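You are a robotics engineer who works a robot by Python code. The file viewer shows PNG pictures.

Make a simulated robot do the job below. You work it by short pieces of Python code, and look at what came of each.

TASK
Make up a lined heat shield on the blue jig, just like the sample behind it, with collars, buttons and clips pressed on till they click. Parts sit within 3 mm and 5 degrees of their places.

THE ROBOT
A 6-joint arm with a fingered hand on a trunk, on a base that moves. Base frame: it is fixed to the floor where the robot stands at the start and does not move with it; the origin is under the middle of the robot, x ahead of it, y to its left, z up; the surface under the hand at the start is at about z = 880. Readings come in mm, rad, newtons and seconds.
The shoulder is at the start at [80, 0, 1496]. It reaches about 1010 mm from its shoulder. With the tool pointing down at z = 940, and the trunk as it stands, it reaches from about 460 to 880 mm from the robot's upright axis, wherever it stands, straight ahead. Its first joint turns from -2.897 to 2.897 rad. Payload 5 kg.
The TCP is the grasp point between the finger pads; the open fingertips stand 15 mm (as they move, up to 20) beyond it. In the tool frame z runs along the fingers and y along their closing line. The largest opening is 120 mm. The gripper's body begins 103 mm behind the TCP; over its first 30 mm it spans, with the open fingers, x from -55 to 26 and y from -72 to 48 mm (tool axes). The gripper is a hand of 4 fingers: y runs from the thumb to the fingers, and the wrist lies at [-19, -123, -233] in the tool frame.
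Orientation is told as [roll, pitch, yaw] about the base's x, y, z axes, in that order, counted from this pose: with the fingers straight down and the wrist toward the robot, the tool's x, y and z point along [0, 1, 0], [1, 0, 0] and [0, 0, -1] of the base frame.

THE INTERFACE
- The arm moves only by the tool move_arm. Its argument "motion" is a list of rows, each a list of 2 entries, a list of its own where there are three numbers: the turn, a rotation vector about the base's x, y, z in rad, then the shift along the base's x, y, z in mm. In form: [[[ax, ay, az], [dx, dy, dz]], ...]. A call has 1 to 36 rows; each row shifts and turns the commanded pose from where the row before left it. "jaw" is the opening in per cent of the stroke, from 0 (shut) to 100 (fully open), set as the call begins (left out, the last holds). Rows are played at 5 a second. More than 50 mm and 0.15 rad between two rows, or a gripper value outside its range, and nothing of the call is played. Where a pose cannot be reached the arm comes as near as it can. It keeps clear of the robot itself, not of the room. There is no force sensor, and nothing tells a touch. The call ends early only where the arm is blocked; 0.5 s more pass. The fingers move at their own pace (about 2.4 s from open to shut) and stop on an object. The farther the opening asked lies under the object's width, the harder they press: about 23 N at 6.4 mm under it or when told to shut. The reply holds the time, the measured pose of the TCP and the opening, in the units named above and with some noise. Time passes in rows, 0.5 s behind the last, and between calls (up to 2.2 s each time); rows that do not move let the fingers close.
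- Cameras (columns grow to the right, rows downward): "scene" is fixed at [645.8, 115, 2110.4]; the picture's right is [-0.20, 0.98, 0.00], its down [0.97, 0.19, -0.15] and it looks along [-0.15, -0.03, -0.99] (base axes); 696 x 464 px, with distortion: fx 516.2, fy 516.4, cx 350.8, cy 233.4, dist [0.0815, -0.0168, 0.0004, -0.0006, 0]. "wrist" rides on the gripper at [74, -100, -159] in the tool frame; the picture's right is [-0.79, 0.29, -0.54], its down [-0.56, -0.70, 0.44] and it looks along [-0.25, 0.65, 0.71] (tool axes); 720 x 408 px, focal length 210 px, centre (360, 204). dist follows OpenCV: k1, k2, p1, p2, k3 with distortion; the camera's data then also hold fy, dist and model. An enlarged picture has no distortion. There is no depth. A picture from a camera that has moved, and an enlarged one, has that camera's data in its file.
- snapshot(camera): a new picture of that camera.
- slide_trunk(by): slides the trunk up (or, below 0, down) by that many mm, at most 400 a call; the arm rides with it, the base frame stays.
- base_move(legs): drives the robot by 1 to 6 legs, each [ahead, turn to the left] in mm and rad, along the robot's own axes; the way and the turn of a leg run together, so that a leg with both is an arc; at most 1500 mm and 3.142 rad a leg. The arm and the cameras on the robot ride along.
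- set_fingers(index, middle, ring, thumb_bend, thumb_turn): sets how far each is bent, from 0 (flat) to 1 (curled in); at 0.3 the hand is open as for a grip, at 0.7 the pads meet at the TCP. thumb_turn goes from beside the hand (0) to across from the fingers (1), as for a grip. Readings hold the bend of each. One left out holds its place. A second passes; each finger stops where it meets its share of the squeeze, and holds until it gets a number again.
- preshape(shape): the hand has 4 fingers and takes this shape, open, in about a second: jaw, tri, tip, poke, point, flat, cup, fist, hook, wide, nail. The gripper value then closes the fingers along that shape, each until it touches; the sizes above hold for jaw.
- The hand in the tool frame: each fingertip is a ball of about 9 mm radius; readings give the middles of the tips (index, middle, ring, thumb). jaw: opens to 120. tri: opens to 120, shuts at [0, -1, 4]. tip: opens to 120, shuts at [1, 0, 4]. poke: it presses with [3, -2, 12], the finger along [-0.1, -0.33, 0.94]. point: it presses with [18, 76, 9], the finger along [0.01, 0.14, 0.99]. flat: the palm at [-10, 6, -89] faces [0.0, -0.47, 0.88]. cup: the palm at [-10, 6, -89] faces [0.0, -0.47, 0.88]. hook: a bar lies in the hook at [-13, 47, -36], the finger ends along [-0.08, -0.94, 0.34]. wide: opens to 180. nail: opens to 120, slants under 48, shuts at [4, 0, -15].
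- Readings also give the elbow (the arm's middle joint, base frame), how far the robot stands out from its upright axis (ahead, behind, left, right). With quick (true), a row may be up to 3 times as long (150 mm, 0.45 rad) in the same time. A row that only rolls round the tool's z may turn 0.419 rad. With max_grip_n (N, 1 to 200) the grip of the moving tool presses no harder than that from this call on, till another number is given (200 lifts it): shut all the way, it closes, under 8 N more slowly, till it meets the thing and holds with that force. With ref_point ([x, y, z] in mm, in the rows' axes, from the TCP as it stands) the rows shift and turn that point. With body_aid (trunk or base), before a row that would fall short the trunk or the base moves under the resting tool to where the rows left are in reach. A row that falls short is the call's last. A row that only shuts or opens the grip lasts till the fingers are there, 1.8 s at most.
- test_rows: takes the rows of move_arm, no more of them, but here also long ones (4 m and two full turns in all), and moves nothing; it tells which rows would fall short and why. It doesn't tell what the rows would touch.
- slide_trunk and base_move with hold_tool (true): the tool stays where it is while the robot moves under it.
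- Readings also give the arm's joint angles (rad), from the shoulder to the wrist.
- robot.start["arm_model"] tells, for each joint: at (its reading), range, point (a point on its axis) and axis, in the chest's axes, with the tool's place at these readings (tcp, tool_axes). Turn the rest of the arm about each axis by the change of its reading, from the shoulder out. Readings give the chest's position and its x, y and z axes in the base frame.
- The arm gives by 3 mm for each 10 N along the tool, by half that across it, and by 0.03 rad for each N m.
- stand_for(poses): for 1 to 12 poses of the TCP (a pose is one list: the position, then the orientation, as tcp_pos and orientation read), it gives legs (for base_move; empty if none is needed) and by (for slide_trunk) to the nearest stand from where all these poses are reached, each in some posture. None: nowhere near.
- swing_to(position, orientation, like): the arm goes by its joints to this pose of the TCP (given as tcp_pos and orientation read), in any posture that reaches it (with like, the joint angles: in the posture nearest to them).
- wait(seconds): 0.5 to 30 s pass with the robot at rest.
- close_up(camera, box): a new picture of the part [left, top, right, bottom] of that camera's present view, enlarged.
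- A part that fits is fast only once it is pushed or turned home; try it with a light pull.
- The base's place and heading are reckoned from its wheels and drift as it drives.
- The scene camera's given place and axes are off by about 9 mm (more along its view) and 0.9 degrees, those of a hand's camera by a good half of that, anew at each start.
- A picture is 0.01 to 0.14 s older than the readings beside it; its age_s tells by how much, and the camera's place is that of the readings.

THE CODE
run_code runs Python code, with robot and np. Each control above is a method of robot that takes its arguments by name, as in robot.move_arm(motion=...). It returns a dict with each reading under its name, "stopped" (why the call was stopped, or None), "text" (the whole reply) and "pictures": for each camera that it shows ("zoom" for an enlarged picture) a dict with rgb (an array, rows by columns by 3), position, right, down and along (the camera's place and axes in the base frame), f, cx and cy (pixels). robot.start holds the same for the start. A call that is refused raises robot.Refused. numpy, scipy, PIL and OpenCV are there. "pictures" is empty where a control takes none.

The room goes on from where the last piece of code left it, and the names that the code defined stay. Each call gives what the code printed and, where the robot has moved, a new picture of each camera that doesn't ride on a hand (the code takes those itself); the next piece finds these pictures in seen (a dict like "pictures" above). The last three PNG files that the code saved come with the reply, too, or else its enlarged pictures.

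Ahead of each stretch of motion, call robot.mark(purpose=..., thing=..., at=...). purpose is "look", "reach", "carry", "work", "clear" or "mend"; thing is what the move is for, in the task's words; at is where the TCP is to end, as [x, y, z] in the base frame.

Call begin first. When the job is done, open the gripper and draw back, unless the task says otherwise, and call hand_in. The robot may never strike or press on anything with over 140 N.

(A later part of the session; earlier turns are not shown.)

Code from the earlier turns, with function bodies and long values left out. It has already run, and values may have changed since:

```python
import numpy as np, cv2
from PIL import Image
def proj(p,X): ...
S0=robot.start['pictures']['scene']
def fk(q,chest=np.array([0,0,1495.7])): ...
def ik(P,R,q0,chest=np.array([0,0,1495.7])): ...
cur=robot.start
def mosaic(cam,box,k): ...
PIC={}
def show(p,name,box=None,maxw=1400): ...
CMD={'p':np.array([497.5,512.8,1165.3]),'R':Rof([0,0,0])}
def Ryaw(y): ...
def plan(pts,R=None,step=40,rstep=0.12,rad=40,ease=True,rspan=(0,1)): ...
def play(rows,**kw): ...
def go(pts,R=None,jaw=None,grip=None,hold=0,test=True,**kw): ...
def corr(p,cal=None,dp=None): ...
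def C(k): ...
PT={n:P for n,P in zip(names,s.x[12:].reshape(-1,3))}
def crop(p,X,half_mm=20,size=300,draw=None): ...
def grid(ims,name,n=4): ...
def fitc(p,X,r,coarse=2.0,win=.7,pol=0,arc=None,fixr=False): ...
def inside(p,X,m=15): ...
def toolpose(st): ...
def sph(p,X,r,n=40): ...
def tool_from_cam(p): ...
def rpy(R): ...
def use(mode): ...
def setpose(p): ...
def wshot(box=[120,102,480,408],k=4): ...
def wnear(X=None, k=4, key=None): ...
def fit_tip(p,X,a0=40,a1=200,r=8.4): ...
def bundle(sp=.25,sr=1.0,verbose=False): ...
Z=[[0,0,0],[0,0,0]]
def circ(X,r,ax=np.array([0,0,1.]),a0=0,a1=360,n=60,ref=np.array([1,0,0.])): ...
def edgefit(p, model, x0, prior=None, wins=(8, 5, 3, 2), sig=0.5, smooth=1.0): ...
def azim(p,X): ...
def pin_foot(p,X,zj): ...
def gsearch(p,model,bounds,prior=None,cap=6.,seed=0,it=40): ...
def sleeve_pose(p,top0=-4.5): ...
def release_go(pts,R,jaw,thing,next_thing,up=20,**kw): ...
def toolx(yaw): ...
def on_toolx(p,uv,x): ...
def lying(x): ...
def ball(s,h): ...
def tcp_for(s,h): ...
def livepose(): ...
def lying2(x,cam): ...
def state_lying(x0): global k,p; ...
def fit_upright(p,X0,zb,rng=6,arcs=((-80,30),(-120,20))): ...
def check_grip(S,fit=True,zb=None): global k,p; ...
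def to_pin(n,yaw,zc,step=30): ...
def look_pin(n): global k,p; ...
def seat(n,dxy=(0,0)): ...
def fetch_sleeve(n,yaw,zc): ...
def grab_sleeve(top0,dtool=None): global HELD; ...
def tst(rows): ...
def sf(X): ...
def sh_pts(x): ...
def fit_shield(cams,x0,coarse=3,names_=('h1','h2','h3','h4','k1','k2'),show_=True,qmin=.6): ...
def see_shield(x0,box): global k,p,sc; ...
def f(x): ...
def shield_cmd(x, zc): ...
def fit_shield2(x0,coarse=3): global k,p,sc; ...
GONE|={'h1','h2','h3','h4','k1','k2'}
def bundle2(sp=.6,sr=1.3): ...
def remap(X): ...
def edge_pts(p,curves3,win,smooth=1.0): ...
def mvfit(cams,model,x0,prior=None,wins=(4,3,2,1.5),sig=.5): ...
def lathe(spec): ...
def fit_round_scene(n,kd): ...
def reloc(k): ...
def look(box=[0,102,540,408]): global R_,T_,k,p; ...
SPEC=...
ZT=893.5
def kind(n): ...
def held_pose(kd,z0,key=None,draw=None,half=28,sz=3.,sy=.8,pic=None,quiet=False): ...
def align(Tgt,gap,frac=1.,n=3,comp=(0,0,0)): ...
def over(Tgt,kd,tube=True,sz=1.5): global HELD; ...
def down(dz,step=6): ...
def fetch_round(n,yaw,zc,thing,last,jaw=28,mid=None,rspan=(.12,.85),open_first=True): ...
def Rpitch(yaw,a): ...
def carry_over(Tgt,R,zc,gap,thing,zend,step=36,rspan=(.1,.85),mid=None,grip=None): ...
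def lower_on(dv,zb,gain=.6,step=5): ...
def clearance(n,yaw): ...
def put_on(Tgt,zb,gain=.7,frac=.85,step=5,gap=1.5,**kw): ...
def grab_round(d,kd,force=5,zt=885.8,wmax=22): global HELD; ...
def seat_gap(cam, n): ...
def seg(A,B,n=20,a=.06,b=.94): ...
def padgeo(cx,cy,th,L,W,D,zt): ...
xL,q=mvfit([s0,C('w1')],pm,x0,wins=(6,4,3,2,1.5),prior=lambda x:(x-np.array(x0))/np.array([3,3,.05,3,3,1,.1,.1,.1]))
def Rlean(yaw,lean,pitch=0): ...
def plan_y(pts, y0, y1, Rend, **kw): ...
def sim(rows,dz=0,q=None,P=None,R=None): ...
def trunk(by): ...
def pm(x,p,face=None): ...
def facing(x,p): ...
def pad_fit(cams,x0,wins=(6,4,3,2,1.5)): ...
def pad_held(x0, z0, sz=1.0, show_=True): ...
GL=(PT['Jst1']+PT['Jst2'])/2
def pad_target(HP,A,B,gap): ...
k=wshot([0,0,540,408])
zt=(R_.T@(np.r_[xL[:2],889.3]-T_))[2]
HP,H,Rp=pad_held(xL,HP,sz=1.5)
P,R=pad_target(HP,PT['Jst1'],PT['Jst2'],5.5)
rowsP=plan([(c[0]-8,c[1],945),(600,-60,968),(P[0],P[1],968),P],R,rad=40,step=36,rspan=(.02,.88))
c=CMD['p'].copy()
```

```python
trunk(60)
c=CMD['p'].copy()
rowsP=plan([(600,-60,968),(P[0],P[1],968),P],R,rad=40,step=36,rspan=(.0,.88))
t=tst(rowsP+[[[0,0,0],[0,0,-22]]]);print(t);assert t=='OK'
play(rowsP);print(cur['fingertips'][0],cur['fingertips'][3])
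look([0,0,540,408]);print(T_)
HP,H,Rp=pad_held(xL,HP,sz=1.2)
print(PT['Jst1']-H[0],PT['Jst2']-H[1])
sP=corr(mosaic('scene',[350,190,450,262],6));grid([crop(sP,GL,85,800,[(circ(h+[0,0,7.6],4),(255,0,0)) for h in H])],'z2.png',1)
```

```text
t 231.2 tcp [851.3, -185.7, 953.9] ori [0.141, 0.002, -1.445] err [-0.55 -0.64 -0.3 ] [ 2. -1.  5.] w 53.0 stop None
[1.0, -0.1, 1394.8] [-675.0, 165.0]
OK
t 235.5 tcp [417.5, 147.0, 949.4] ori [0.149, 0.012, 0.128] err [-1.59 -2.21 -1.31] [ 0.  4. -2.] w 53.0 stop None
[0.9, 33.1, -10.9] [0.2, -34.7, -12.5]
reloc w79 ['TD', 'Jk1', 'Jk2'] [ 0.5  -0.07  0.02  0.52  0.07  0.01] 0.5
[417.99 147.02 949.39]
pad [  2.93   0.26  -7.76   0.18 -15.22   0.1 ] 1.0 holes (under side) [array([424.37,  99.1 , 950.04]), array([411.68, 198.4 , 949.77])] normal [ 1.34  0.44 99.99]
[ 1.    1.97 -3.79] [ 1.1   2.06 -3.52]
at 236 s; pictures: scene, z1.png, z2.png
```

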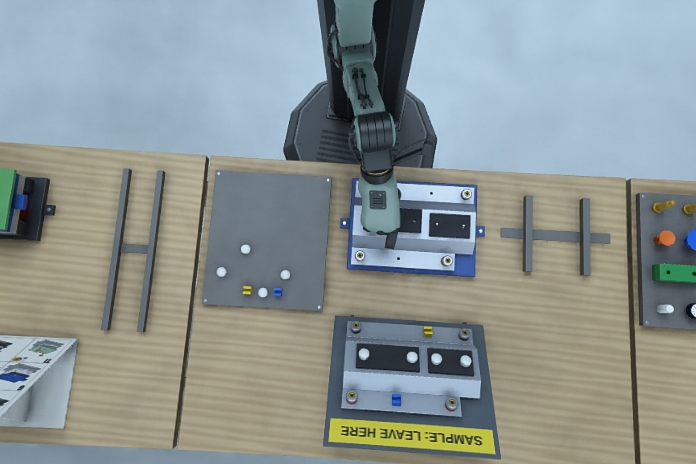

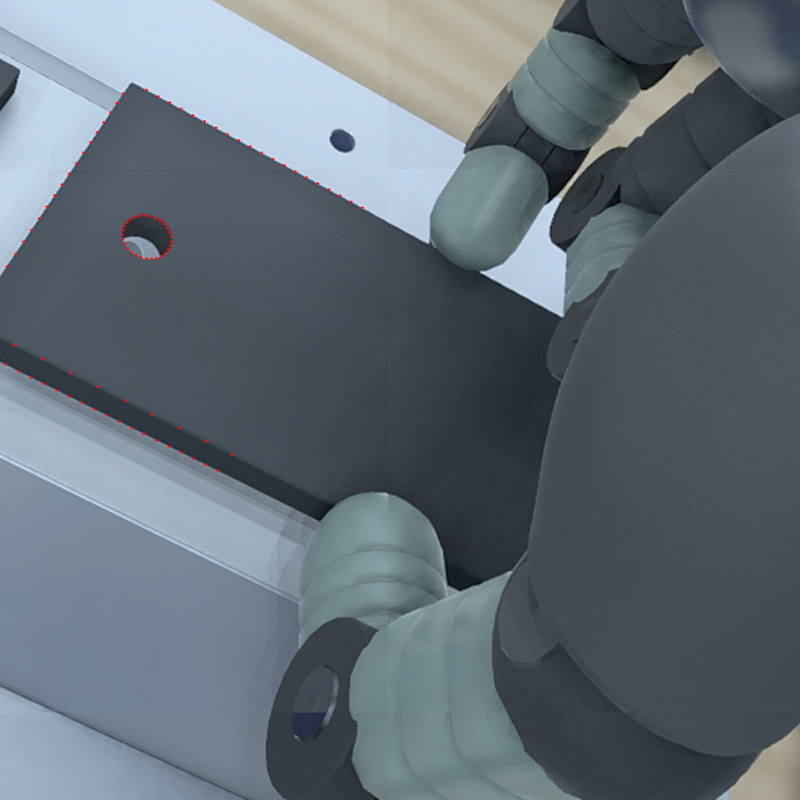

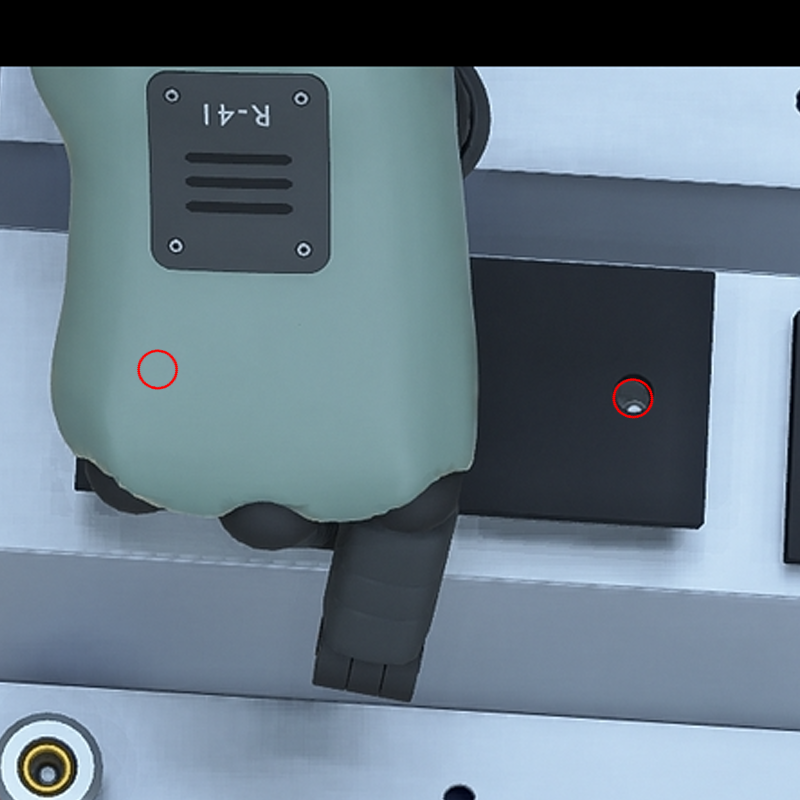

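```python
play([[[0,0,0],[1.3,1.2,-1]],[[0,0,0],[0,0,-2.5]],[[0,0,0],[0,0,-3.5]]])
look([0,0,540,408]);print(T_)
HP,H,Rp=pad_held(xL,HP,sz=1.0)
print(PT['Jst1']-H[0],PT['Jst2']-H[1])
```

```text
t 236.4 tcp [419.8, 148.3, 942.7] ori [0.151, 0.013, 0.128] err [-0.59 -2.11 -1.01] [ 2.  5. -2.] w 53.0 stop None
reloc w80 ['TD', 'Jk1', 'Jk2'] [-0.29  0.56 -0.08 -0.39  0.25  0.5 ] 0.6
[419.49 148.85 942.6 ]
pad [  2.94   0.21  -7.85   0.3  -15.25   0.15] 1.0 holes (under side) [array([425.81, 100.92, 943.3 ]), array([413.11, 200.22, 943.11])] normal [ 1.61  0.39 99.99]
[-0.44  0.15  2.95] [-0.33  0.24  3.14]
at 236 s; pictures: scene, z1.png
```

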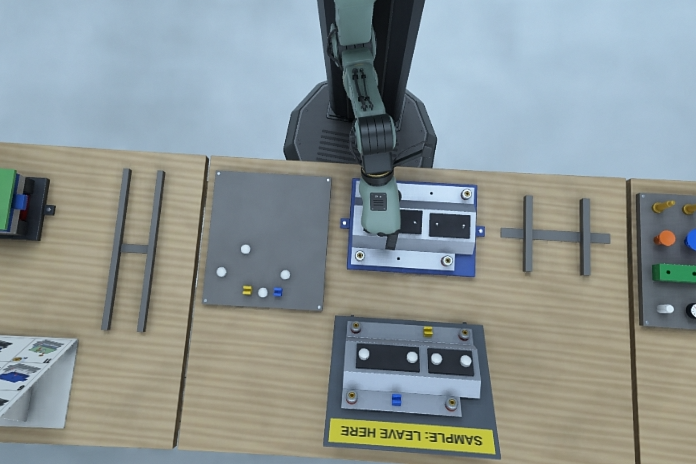

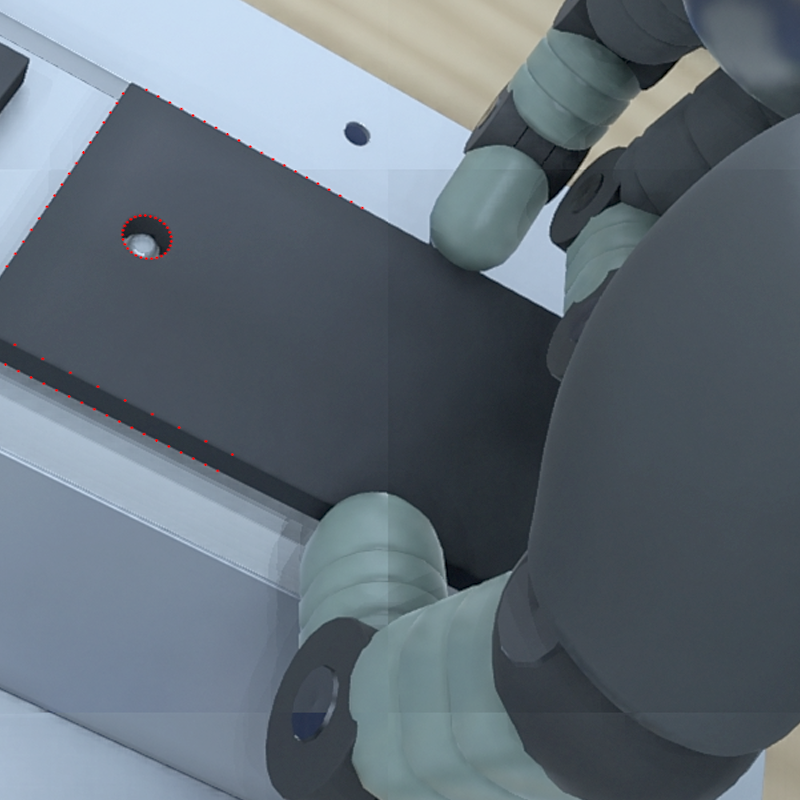

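```python
play([[[0,0,0],[0,0,-3.7]]]*3)
look([0,102,540,408]);HP,H,Rp=pad_held(xL,HP,sz=1.0)
assert abs(H[0][2]-H[1][2])<3 and H[0][2]<935
c=CMD['p'].copy()
robot.mark(purpose='clear',thing='long black pad',at=[c[0],c[1],1036.])
play([[[0,0,0],[0,0,1.]],[[0,0,0],[0,0,2.5]],Z],jaw=49)
trunk(100)
for n in ['b1','b2','b3','b4']: print(n,[(y,)+clearance(n,y) for y in range(-30,100,10)])
```

```text
t 237.3 tcp [419.2, 149.1, 931.7] ori [0.151, 0.012, 0.128] err [-1.19 -1.31 -0.91] [ 2.  4. -2.] w 53.0 stop None
reloc w81 ['TA', 'TD', 'Jk1', 'Jk2'] [-0.06 -0.1   0.35 -0.95  0.34 -0.05] 2.5
pad [  2.97   0.56  -7.26  -1.13 -15.17   0.13] 0.95 holes (under side) [array([425.77, 101.08, 932.14]), array([413.21, 200.4 , 931.98])] normal [  0.11   0.18 100.  ]
t 238.4 tcp [418.2, 149.1, 936.7] ori [0.151, 0.012, 0.128] err [-2.19 -1.31  0.59] [ 2.  4. -2.] w 58.0 stop None
t 240.1 tcp [419.7, 147.6, 1035.7] ori [0.151, 0.012, 0.128] err [-0.69 -2.81 -0.41] [ 2.  4. -2.] w 58.8 stop None
[0.1, -0.1, 1495.5] [-775.0, 65.0]
b1 [(-30, 9, 'b2'), (-20, 12, 'b2'), (-10, 17, 'b2'), (0, 24, 'b2'), (10, 26, 'ky'), (20, 26, 'ky'), (30, 28, 'ky'), (40, 32, 'ky'), (50, 38, 'ky'), (60, 45, 'b3'), (70, 44, 'b3'), (80, 44, 'b2'), (90, 38, 'b2')]
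b2 [(-30, -4, 'b1'), (-20, 1, 'b1'), (-10, 9, 'b1'), (0, 19, 'b1'), (10, 29, 'b1'), (20, 32, 'ky'), (30, 24, 'ky'), (40, 17, 'ky'), (50, 11, 'ky'), (60, 7, 'ky'), (70, 6, 'ky'), (80, 9, 'ky'), (90, 14, 'ky')]
b3 [(-30, -10, 'kb'), (-20, -17, 'kb'), (-10, -25, 'kb'), (0, -18, 'kb'), (10, -11, 'kb'), (20, -4, 'kb'), (30, 2, 'kb'), (40, 7, 'kb'), (50, 12, 'kb'), (60, 16, 'kb'), (70, 20, 'kb'), (80, 22, 'kb'), (90, 18, 'kb')]
b4 [(-30, -10, 'b3'), (-20, -1, 'b3'), (-10, 8, 'kb'), (0, 12, 'kb'), (10, 12, 'ky'), (20, 8, 'ky'), (30, 4, 'ky'), (40, 0, 'ky'), (50, -5, 'ky'), (60, -10, 'ky'), (70, -15, 'ky'), (80, -21, 'ky'), (90, -27, 'ky')]
at 240 s; pictures: scene, z1.png
```

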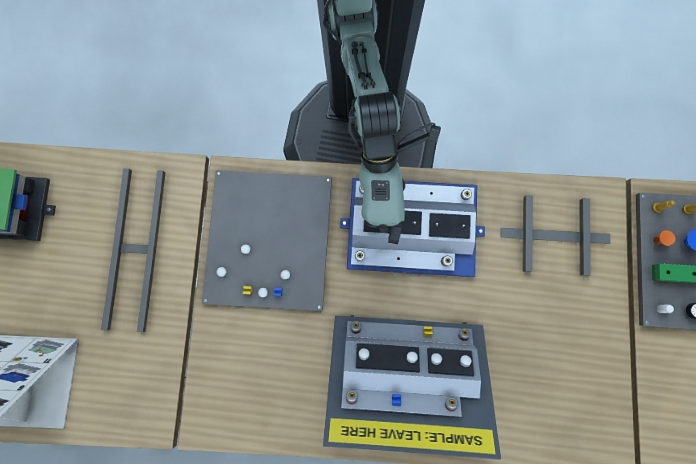

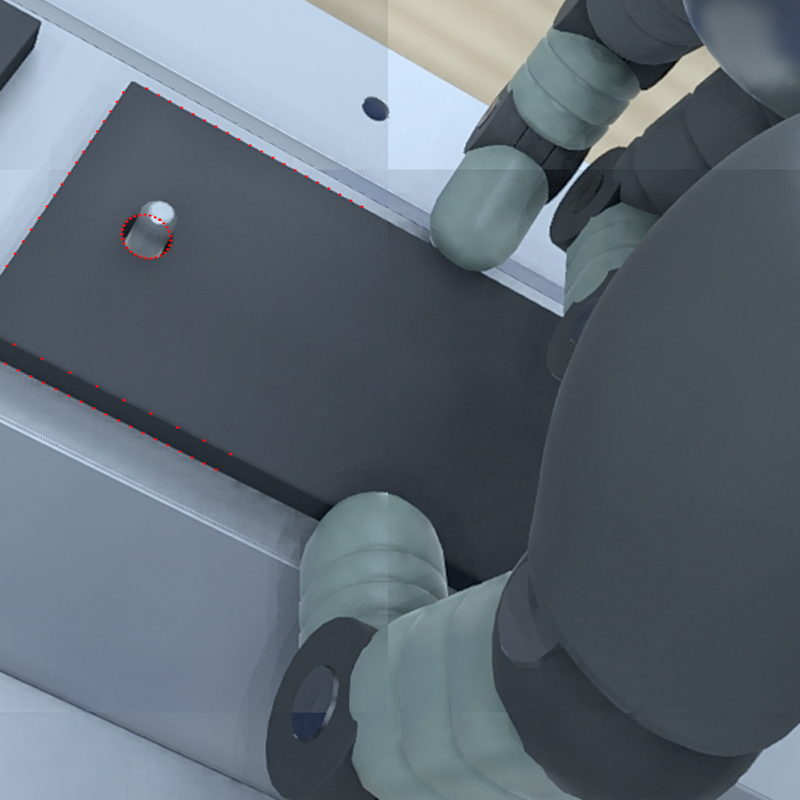

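```python
def fetch2(n,yaw,thing,jaw=27,zc=945,rspan=(.0,.8)):
    R=Ryaw(yaw);P=PT[n]-R@[3.6,-.2,0]
    robot.mark(purpose='reach',thing=thing,at=[P[0],P[1],886.])
    go([(P[0]-.2,P[1],zc),(P[0]-.2,P[1],888.3)],R,rad=25,step=42,rspan=rspan,jaw=jaw)
    GONE.add(n);t,R=look();d=R.T@(PT[n]-t);print('true tcp',t,'part in tool',d,cur['fingertips'][0],cur['fingertips'][3]);return d
d=fetch2('b3',60,'button')
def remeasure(ns):
    key='s%d'%(len([a for a in PIC if a[0]=='s'])+10);PIC[key]=mosaic('scene',[345,178,490,282],6);sc=C(key)
    for n in ns:
        r0,pol={'T':(4.1,-1),'Jk':(3.45,-1),'Js':(1.55,1)}[n[0] if n[0]=='T' else n[:2]]
        o=fitc(sc,PT[n],r0,pol=pol,coarse=1.4)
        if o is None or o['q']<.7 or abs(o['r']-r0)>.25: print(n,'not seen');continue
        print(n,o['X'],o['X']-PT[n],round(o['r'],2),round(o['q'],2));PT[n]=o['X']
    return key
key=remeasure(['TA','TB','TC','TD','Jk1','Jk2','Jst1','Jst2','Jst3','Jst4']);show(PIC[key],'z2.png')
```

```text
t 243.0 tcp [583.6, -75.1, 888.2] ori [0.005, 0.003, 1.048] err [-1.59 -2.21 -0.1 ] [-0.  6.  1.] w 32.3 stop None
reloc w82 [] [-0.38  0.48 -0.53  0.    0.    0.  ] None
true tcp [583.22 -74.62 887.67] part in tool [  2.67   2.34 -16.03] [3.1, 26.5, -15.5] [3.7, -26.1, -17.2]
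TA [349.25  71.43 924.45] [ 0.01 -0.    0.  ] 4.18 1.0
TB [318.8  309.12 924.45] [ 0.41 -0.3   0.  ] 4.16 1.0
TC [507.91  91.41 924.45] [-0.12 -0.15  0.  ] 4.15 1.0
TD [481.81 290.14 924.45] [-0.05  0.06  0.  ] 4.16 1.0
Jk1 [328.42 229.69 906.55] [-0.4  -0.26  0.  ] 3.54 0.89
Jk2 [496.07 180.44 906.55] [-0.37 -0.18  0.  ] 3.49 0.96
Jst1 [425.03 100.84 946.25] [-0.35 -0.23  0.  ] 1.54 1.0
Jst2 [412.4  200.2  946.25] [-0.37 -0.26  0.  ] 1.56 0.97
Jst3 [406.08 249.86 946.25] [-0.4  -0.27  0.  ] 1.55 0.99
Jst4 [398.52 309.43 946.25] [-0.44 -0.24  0.  ] 1.56 1.0
at 243 s; pictures: scene, z2.png
```

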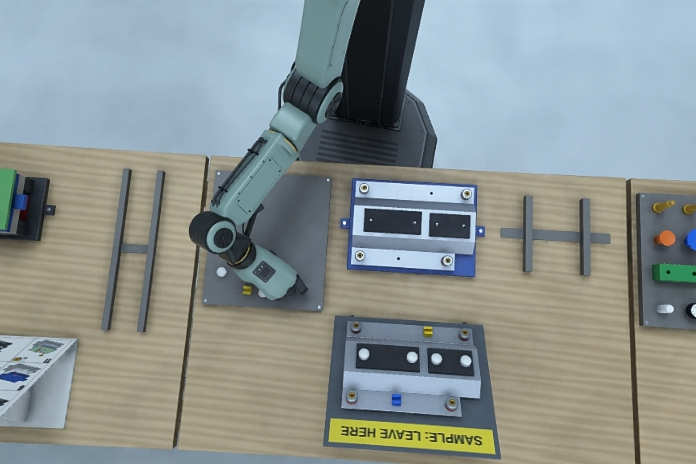

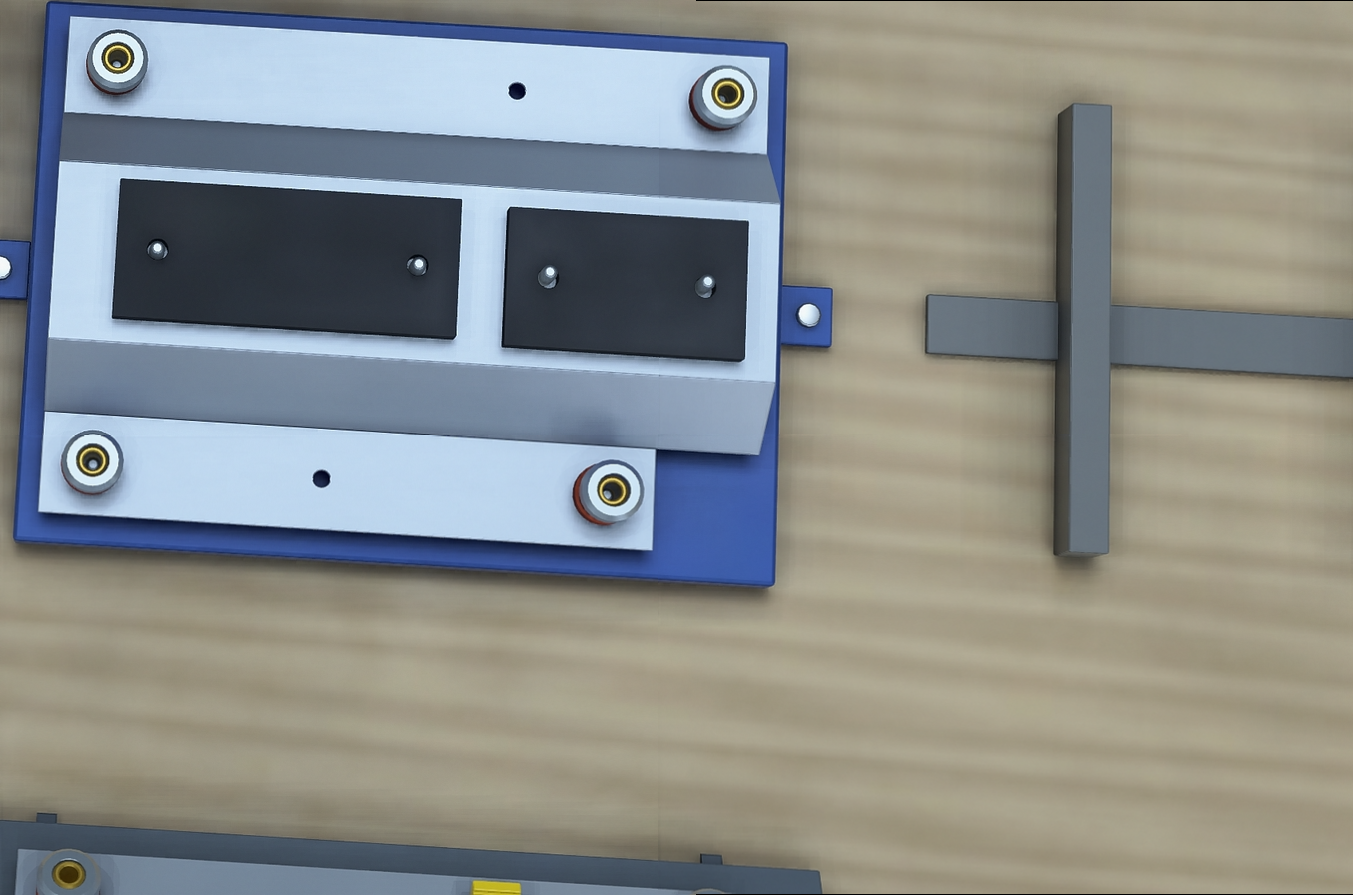

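```python
SPEC['b']=[(11.05,7.95,-115,-15),(11.0,8.1,-255,-120),(10.93,.45,-75,-15)]
ql=grab_round(d,'b',wmax=20.5)
```

```text
t 243.6 tcp [584.3, -72.5, 885.7] ori [0.003, 0.001, 1.048] err [-2.14 -0.65  0.9 ] [1. 3. 1.] w 32.4 stop None
t 245.5 tcp [584.2, -72.6, 885.4] ori [0.006, 0.003, 1.047] err [-2.24 -0.75  0.6 ] [ 0.  7. -0.] w 17.5 stop None
[4.7, 16.2, -15.1] [2.8, -20.0, -17.9]
reloc w83 [] [ 0.68 -0.42  0.25  0.    0.    0.  ] None
[584.88 -73.02 885.65]
held [ 4.09 -1.09 -7.58 -0.51 -3.05] mid [  3.75  -1.3  -16.5 ] q 0.9 bottom [580.84 -71.92 893.26] axis [-0.42 -2.93 99.96]
at 245 s; pictures: scene, z1.png
```

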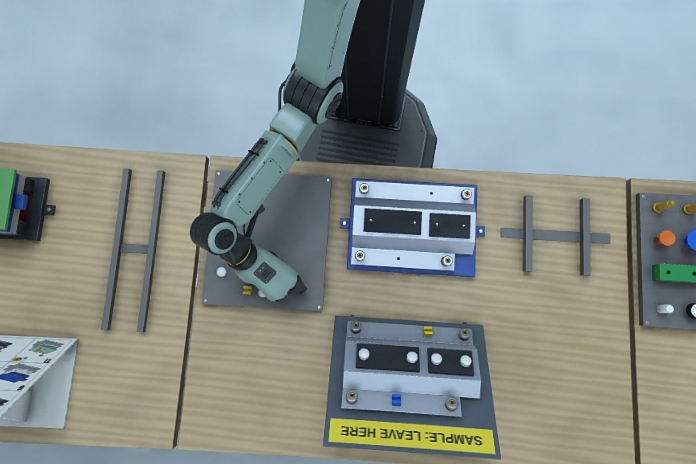

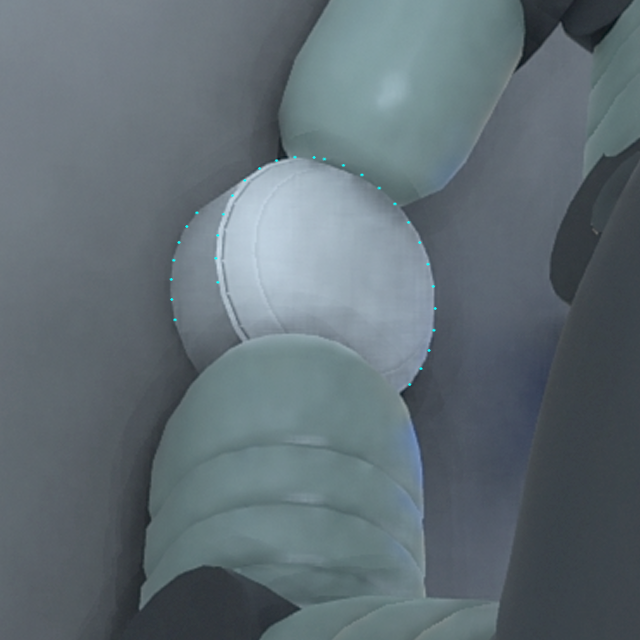

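```python
q6=wnear(key=k,X=T_+[0,0,12],k=6);ref=q6['position']-T_;up=np.array([0,0,1.])
def mb(x):
    B=np.array([x[0],x[1],ZT]);return [circ(B+up*x[2],x[3],up,-110,-15,25,ref),circ(B+up*x[4],x[5],up,-255,-125,30,ref),circ(B+up*.45,10.93,up,-75,-15,20,ref)]
x0=np.array([580.9,-72,8.1,10.7,8.1,11]);x,q,E=edgefit(q6,mb,x0,prior=lambda x:(x-x0)/[2,2,.3,.5,.3,.3],wins=(2,1.5));print(x,q)
SPEC['b']=[(x[3],x[2],-110,-15),(x[5],x[4],-255,-125),(10.93,.45,-75,-15)]
HELD,B,ax,ql=held_pose('b',T_[2]-ZT,k,sz=.7,sy=1.5,pic=q6)
HELD=np.array([HELD[0],-1.3,-6.8,0,-5])
carry_over(PT['Jst4'],Rpitch(55,.05),960,4.0,'button',933,step=36)
dv=over(PT['Jst4'],'b',tube=False,sz=1.2)
```

```text
[580.7  -72.03   8.13  10.84   8.34  10.83] 0.9333333333333333
held [ 3.95 -1.1  -7.62  3.29 -1.55] mid [  3.75  -1.3  -16.5 ] q 0.92 bottom [580.95 -72.   893.3 ] axis [-2.95  0.26 99.96]
t 249.4 tcp [401.0, 306.9, 943.8] ori [-0.002, 0.053, 0.958] err [-1.11 -1.05  0.11] [-4.  0. -2.] w 17.0 stop None
[4.7, 16.2, -15.1] [2.8, -20.0, -17.9]
reloc w84 ['scrR', 'Jk2'] [ 0.95  0.54 -0.61  1.47 -0.16 -0.97] 1.1
held [ 3.98 -0.92 -6.86  2.81 -3.51] mid [  3.75  -1.3  -16.5 ] q 0.88 bottom [398.42 309.4  950.15] axis [-1.44  3.05 99.94]
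move by [ 0.1   0.02 -3.9 ] true err [-0.1  -0.37 -0.44]
at 249 s; pictures: scene, z1.png
```

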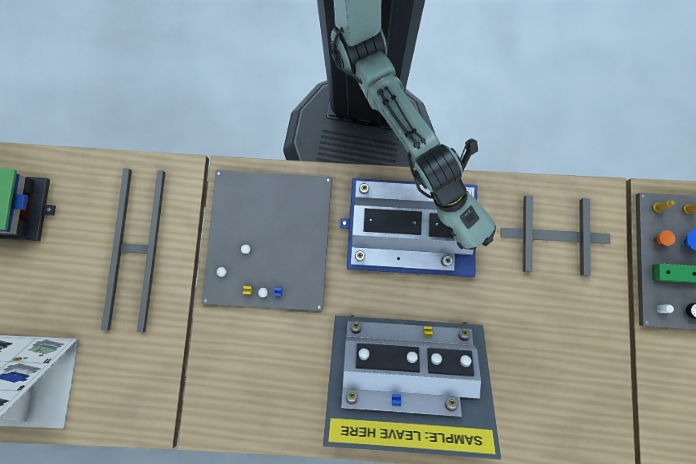

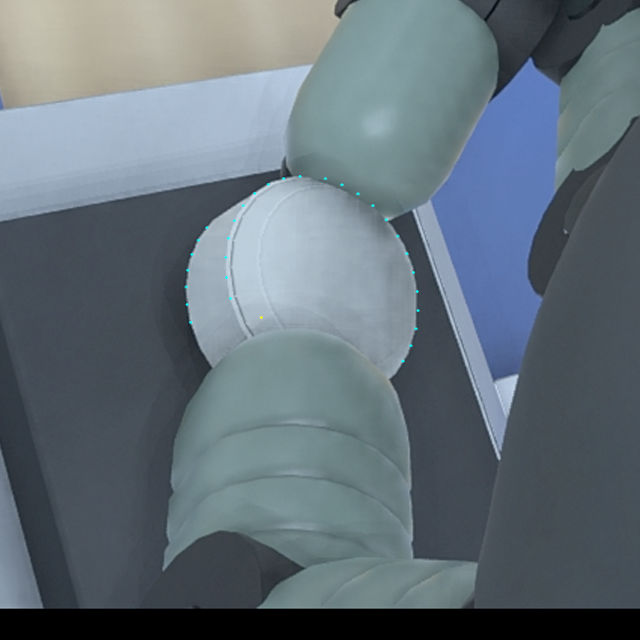

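```python
HELD[3:]-=[3.3,-1.5]
put_on(PT['Jst4'],940.3,gain=.7,frac=.9,step=3,gap=2)
HELD[3:]+=[3.3,-1.5]
dv=over(PT['Jst4'],'b',tube=False,sz=1.2);print(cur['fingertips'])
```

```text
t 250.8 tcp [401.4, 306.1, 934.7] ori [-0.001, 0.021, 0.957] err [-0.91 -2.01  0.83] [ 2.  2. -3.] w 16.0 stop None
reloc w85 ['scrR', 'TB', 'Jk1', 'Jk2'] [ 0.29  1.55 -0.88 -0.39 -1.96 -1.93] 2.9
held [  2.88  -0.19  -7.33   9.7  -11.5 ] mid [  3.8  -0.7 -16. ] q 0.85 bottom [399.68 309.01 941.36] axis [-13.47  -1.95  99.07]
move by [-1.17  0.42  4.89] true err [-0.23 -0.74  0.16]
[[4.7, 16.2, -15.1], [-11.5, -3.1, -67.0], [-33.1, -5.3, -75.1], [2.9, -18.8, -16.9]]
at 251 s; pictures: scene, z1.png
```

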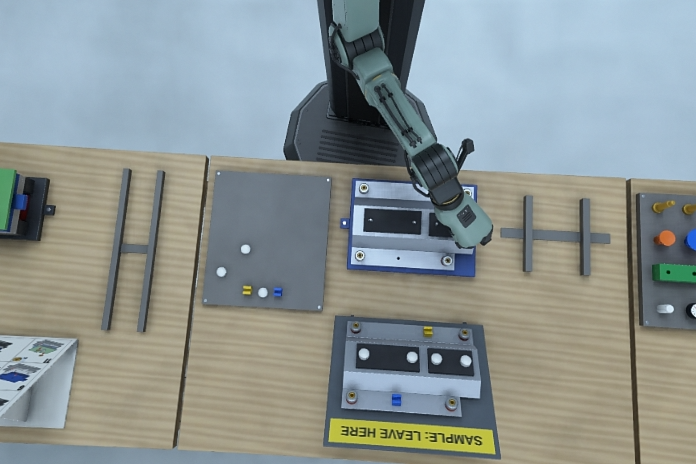

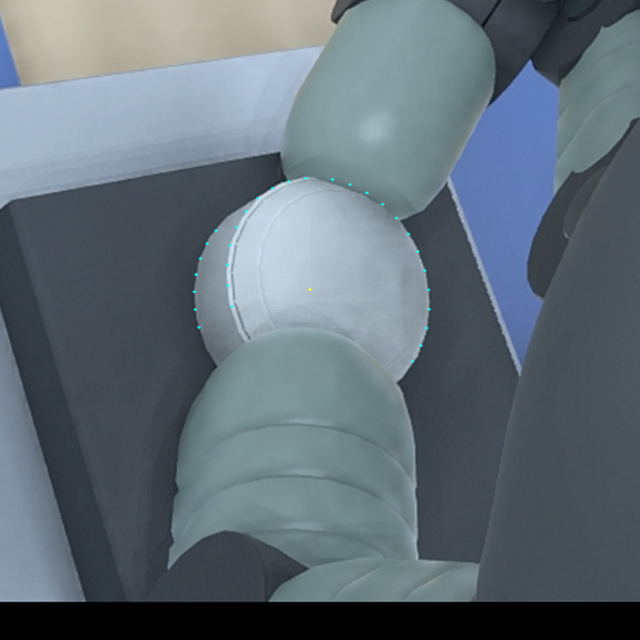

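```python
d=fetch_round('b1',55,958,'button','button',jaw=27)
def see_button(n,z=941.):
    u=proj(corr(dict(S0,cam='scene')),PT[n]);sc=corr(mosaic('scene',[u[0]-58,u[1]-38,u[0]+50,u[1]+30],6))
    a=azim(sc,PT[n]);m=lambda x:[circ([x[0],x[1],z+8.2],10.95,a0=a+80,a1=a+280,n=40),circ([x[0],x[1],z+.4],10.95,a0=a-70,a1=a+70,n=30)]
    x,s_=gsearch(sc,m,[(PT[n][0]-5,PT[n][0]+5),(PT[n][1]-5,PT[n][1]+5)],it=15);x,q,E=edgefit(sc,m,x,wins=(.7,.5),sig=.15)
    print('button on',n,x-PT[n][:2],round(q,2));return crop(sc,PT[n],25,400,[(np.vstack(m(x))[::3],(255,0,0))])
grid([see_button('Jst4')],'z2.png',1)
assert abs(T_[2]-CMD['p'][2])<2.6
ql=grab_round(d,'b',wmax=20.5)
```

```text
t 252.2 tcp [401.1, 305.5, 935.0] ori [-0.001, 0.021, 0.957] err [-1.21 -2.61  1.13] [ 2.  2. -3.] w 34.1 stop None
t 256.0 tcp [542.4, -178.1, 888.2] ori [0.003, 0.006, 0.96] err [-1.2  -0.64 -0.1 ] [-3.  6.  0.] w 33.0 stop None
reloc w86 ['tsFL'] [ 0.55 -0.37 -1.34 -0.31  0.4  -0.59] 0.2
true tcp [ 542.91 -178.59  886.8 ] part in tool [  3.57   1.12 -16.89] [3.2, 26.0, -14.7] [1.3, -27.1, -16.2]
button on Jst4 [-1.06 -0.74] 0.97
t 256.7 tcp [543.6, -177.8, 886.2] ori [0.002, 0.004, 0.96] err [-0.47 -0.98  1.4 ] [-2.  4.  0.] w 33.3 stop None
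t 258.4 tcp [543.6, -178.3, 885.7] ori [0.002, 0.006, 0.96] err [-0.47 -1.48  0.9 ] [-4.  5.  0.] w 17.1 stop None
[5.1, 16.2, -15.5] [2.6, -20.1, -17.2]
reloc w87 ['tsFL'] [-0.27 -0.41  0.07 -0.24  1.05 -0.55] 0.3
[ 543.18 -178.81  885.64]
held [ 4.16 -1.66 -7.58  2.73 -1.24] mid [  3.85  -1.35 -16.35] q 0.92 bottom [ 538.87 -177.76  893.24] axis [-2.33  0.95 99.97]
at 258 s; pictures: scene, z2.png, z1.png
```

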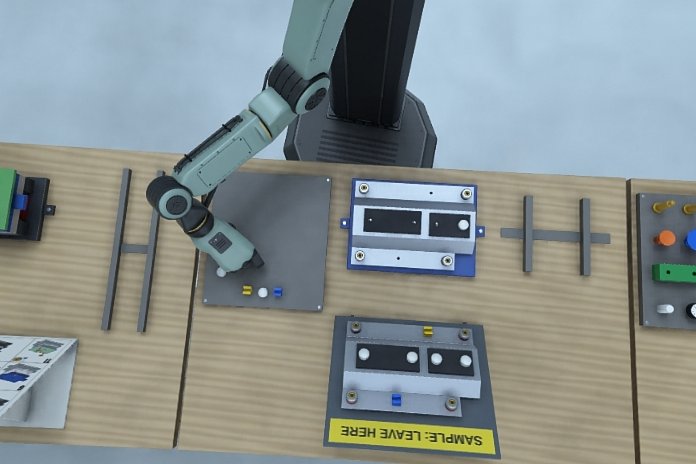

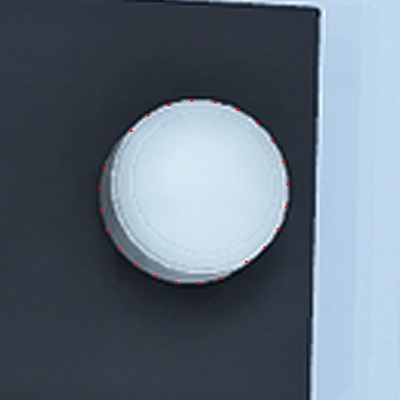

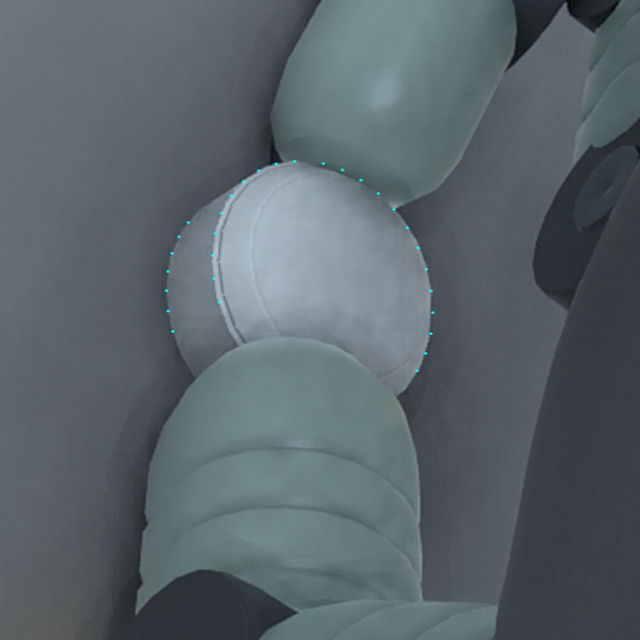

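```python
key=remeasure(['TA','TB','TC','TD','Jk1','Jk2','Jst1','Jst2','Jst3'])
def button_over(n,yaw=55,rspan=(.1,.85)):
    global HELD
    HELD=np.array([HELD[0],-1.2,-6.9,3.3,-3.5])
    carry_over(PT[n],Rpitch(yaw,.02),960,4.0,'button',933,step=36,rspan=rspan)
    return over(PT[n],'b',tube=False,sz=1.0)
dv=button_over('Jst3')
```

```text
TA [349.25  70.92 924.45] [ 0.   -0.52  0.  ] 4.18 1.0
TB [318.16 308.85 924.45] [-0.63 -0.27  0.  ] 4.16 0.96
TC [507.92  91.41 924.45] [ 0.01 -0.    0.  ] 4.14 1.0
TD [481.88 290.04 924.45] [ 0.07 -0.1   0.  ] 4.16 1.0
Jk1 [327.74 228.77 906.55] [-0.68 -0.92  0.  ] 3.53 0.94
Jk2 [495.57 180.13 906.55] [-0.5  -0.32  0.  ] 3.49 0.96
Jst1 [424.83 100.28 946.25] [-0.19 -0.56  0.  ] 1.58 0.96
Jst2 [411.87 199.59 946.25] [-0.54 -0.61  0.  ] 1.57 0.99
Jst3 [405.35 249.23 946.25] [-0.73 -0.63  0.  ] 1.57 1.0
t 262.1 tcp [405.8, 245.9, 944.1] ori [0.002, 0.02, 0.956] err [-3.37 -1.82  0.47] [ 1.  2. -4.] w 16.3 stop None
[5.1, 16.2, -15.5] [2.6, -20.1, -17.2]
reloc w88 ['TC', 'Jk1'] [ 0.91 -0.52  0.11 -0.12  0.18  2.02] 0.5
held [ 4.08 -1.4  -6.63  2.17 -3.35] mid [  3.85  -1.35 -16.35] q 0.9 bottom [402.55 246.89 950.86] axis [-2.37  0.04 99.97]
move by [ 2.8   2.35 -4.61] true err [-2.57 -2.13  0.56]
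at 262 s; pictures: scene, z1.png
```

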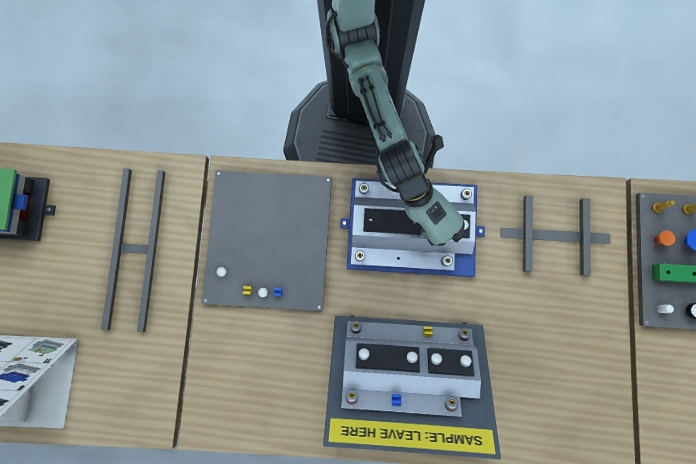

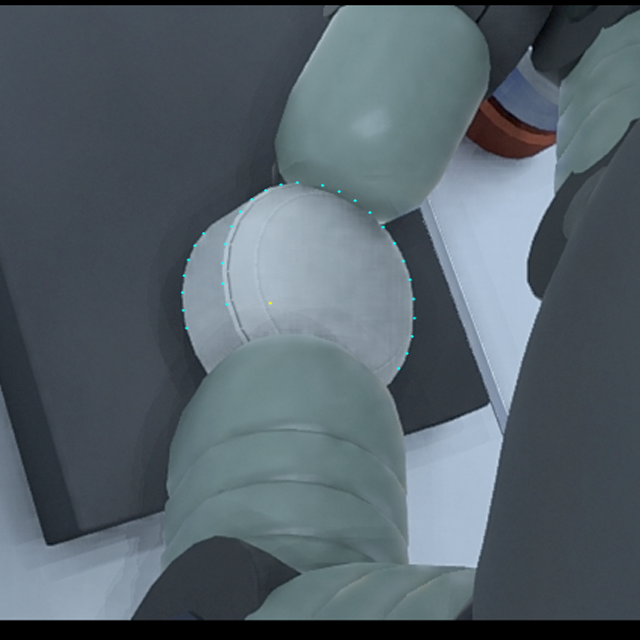

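```python
play([[[0,0,0],[1.1,.95,-1.2]],[[0,0,0],[1.1,.95,-1.2]]])
dv=over(PT['Jst3'],'b',tube=False,sz=1.0);show(PIC[k],'z2.png',maxw=1000)
```

```text
t 262.8 tcp [409.9, 248.4, 941.7] ori [0.004, 0.019, 0.956] err [-1.47 -1.22  0.47] [ 3.  3. -4.] w 15.2 stop None
reloc w89 ['TC', 'Jk1'] [-0.09 -0.85  0.   -0.58 -0.44  2.35] 0.6
held [ 3.77 -2.   -6.37  3.97 -1.37] mid [  3.8   -2.05 -16.1 ] q 0.9 bottom [405.64 248.34 948.15] axis [-2.66  2.54 99.93]
move by [-0.29  0.9  -1.9 ] true err [-1.58 -1.89  0.5 ]
at 263 s; pictures: scene, z1.png, z2.png
```

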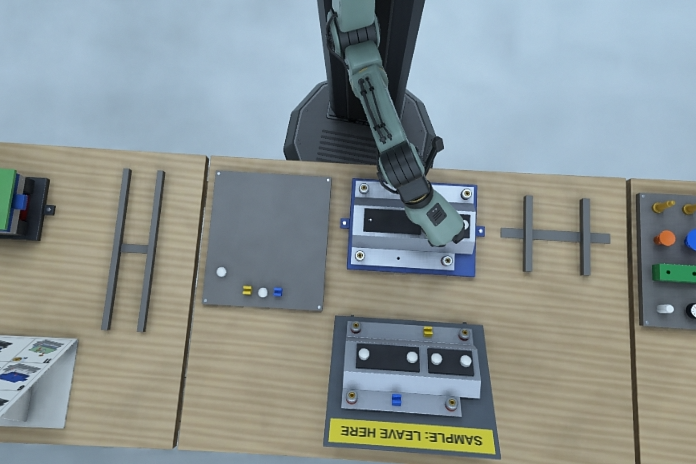

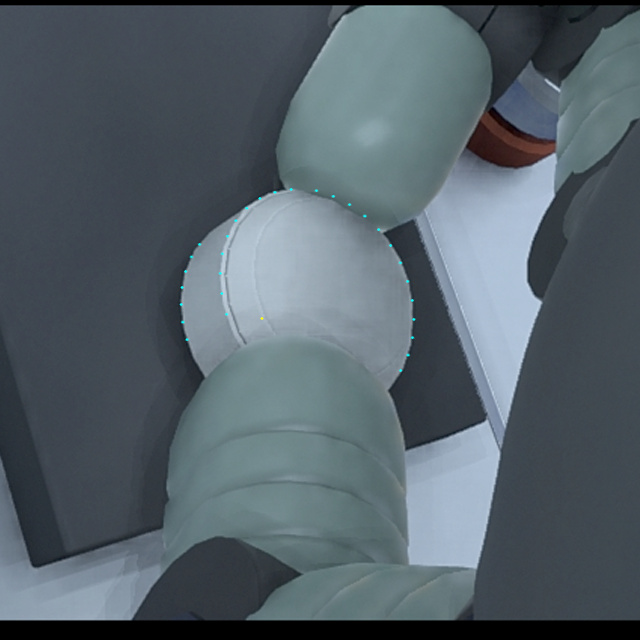

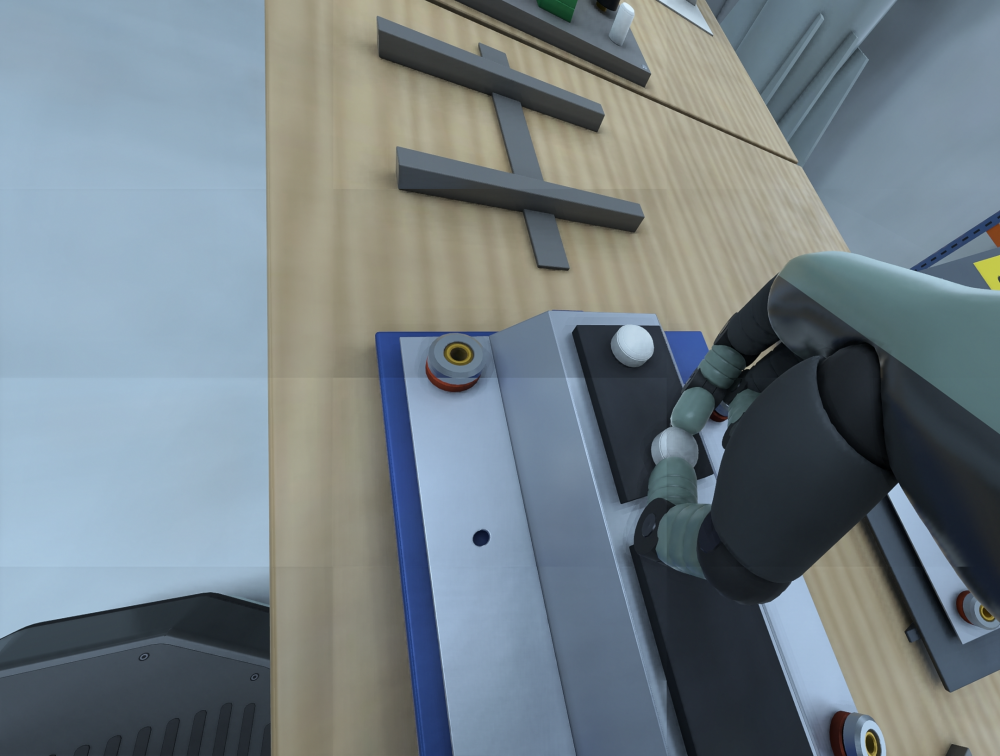

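```python
import inspect
over(PT['Jst3'],'b',tube=False,sz=1.0)
Image.fromarray(robot.close_up(camera='scene',box=[200,120,620,400])['pictures']['zoom']['rgb']).save('z2.png')
```

```text
reloc w90 ['TC', 'Jk1'] [-0.1  -0.85  0.   -0.58 -0.44  2.37] 0.6
held [ 3.76 -1.91 -6.32  3.79 -2.16] mid [  3.8   -2.05 -16.1 ] q 0.86 bottom [405.7  248.42 948.1 ] axis [-2.96  1.8  99.94]
move by [-0.35  0.82 -1.85] true err [-1.59 -1.89  0.5 ]
at 263 s; pictures: z1.png, z2.png
```

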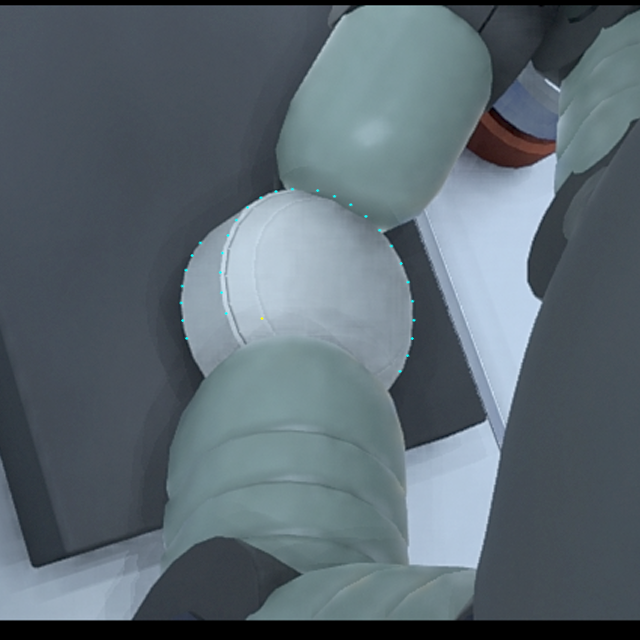

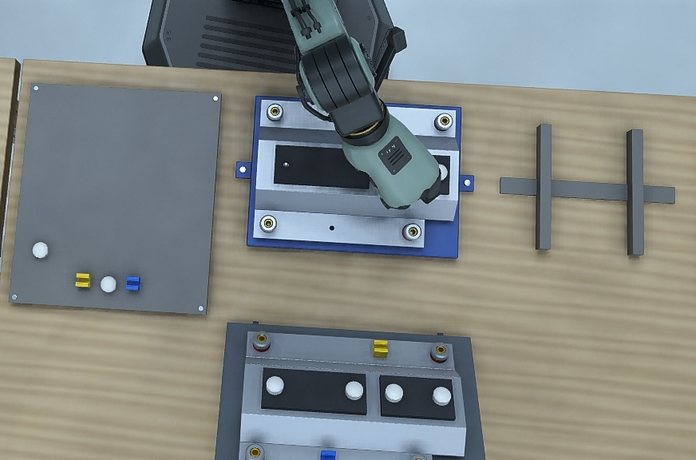

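```python
robot.mark(purpose='carry',thing='button',at=[411.,250.,933.5])
HELD[3:]-=[3.3,-1.5]; put_on(PT['Jst3'],940.3,gain=.7,frac=.9,step=3,gap=2); HELD[3:]+=[3.3,-1.5]
print(cur['fingertips'][0],cur['fingertips'][3])
over(PT['Jst3'],'b',tube=False,sz=1.2)
```

```text
t 264.2 tcp [410.2, 248.4, 934.5] ori [0.004, 0.019, 0.958] err [-0.93 -1.79  1.07] [ 3.  3. -2.] w 15.1 stop None
[5.0, 14.8, -15.0] [2.6, -20.1, -17.2]
reloc w91 ['Jk1'] [-0.03  0.52  0.02 -0.03 -0.32 -0.04] 0.1
held [ 3.74 -1.82 -6.82  2.71 -2.31] mid [  3.8   -2.05 -16.1 ] q 0.9 bottom [406.22 249.67 941.42] axis [-2.16  0.99 99.97]
move by [-0.86 -0.43  4.83] true err [-0.9  -1.27  1.13]
at 264 s; pictures: scene, z1.png
```

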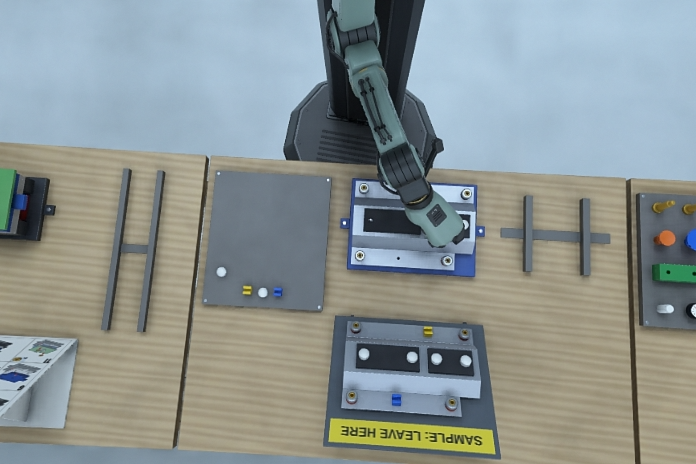

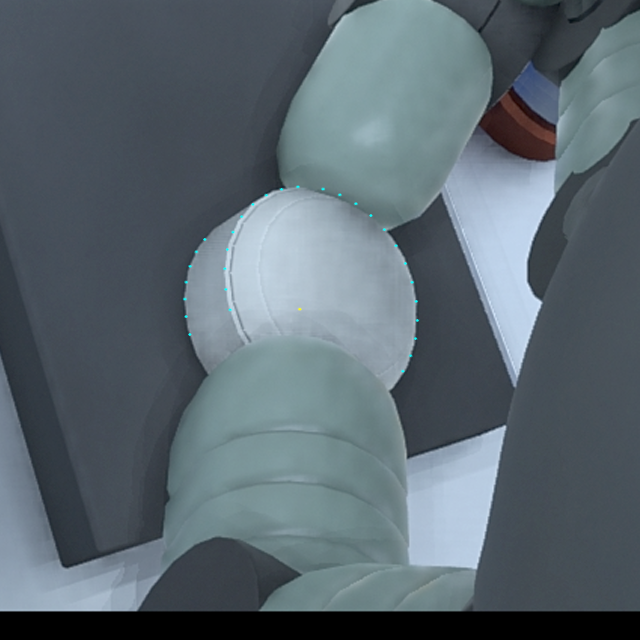

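```python
print([ (y,clearance('b2',y)) for y in (7,20,35,45,55)])
d=fetch_round('b2',35,958,'button','button',jaw=27)
a=see_button('Jst3');b=see_button('Jst4')
q=wnear(key=k,X=T_+[0,0,12],k=6)
grid([a,b,crop(q,PT['b2'],35,400)],'z1.png',3)
```

```text
[(7, (42, 'ky')), (20, (32, 'ky')), (35, (20, 'ky')), (45, (13, 'ky')), (55, (8, 'ky'))]
t 265.7 tcp [410.5, 248.2, 936.1] ori [0.004, 0.019, 0.958] err [-0.63 -1.99  2.67] [ 3.  3. -2.] w 38.9 stop None
t 269.6 tcp [603.6, -225.0, 887.6] ori [0.006, -0.003, 0.609] err [-1.72 -3.21 -0.7 ] [ 7.  1. -2.] w 33.3 stop None
reloc w92 [] [-0.28  1.19  0.03  0.    0.    0.  ] None
true tcp [ 603.32 -223.81  887.63] part in tool [  4.1    2.8  -16.03] [3.0, 25.3, -15.0] [3.7, -26.6, -16.0]
button on Jst3 [0.12 0.33] 1.0
button on Jst4 [-1.06 -0.76] 0.96
at 270 s; pictures: scene, z1.png
```

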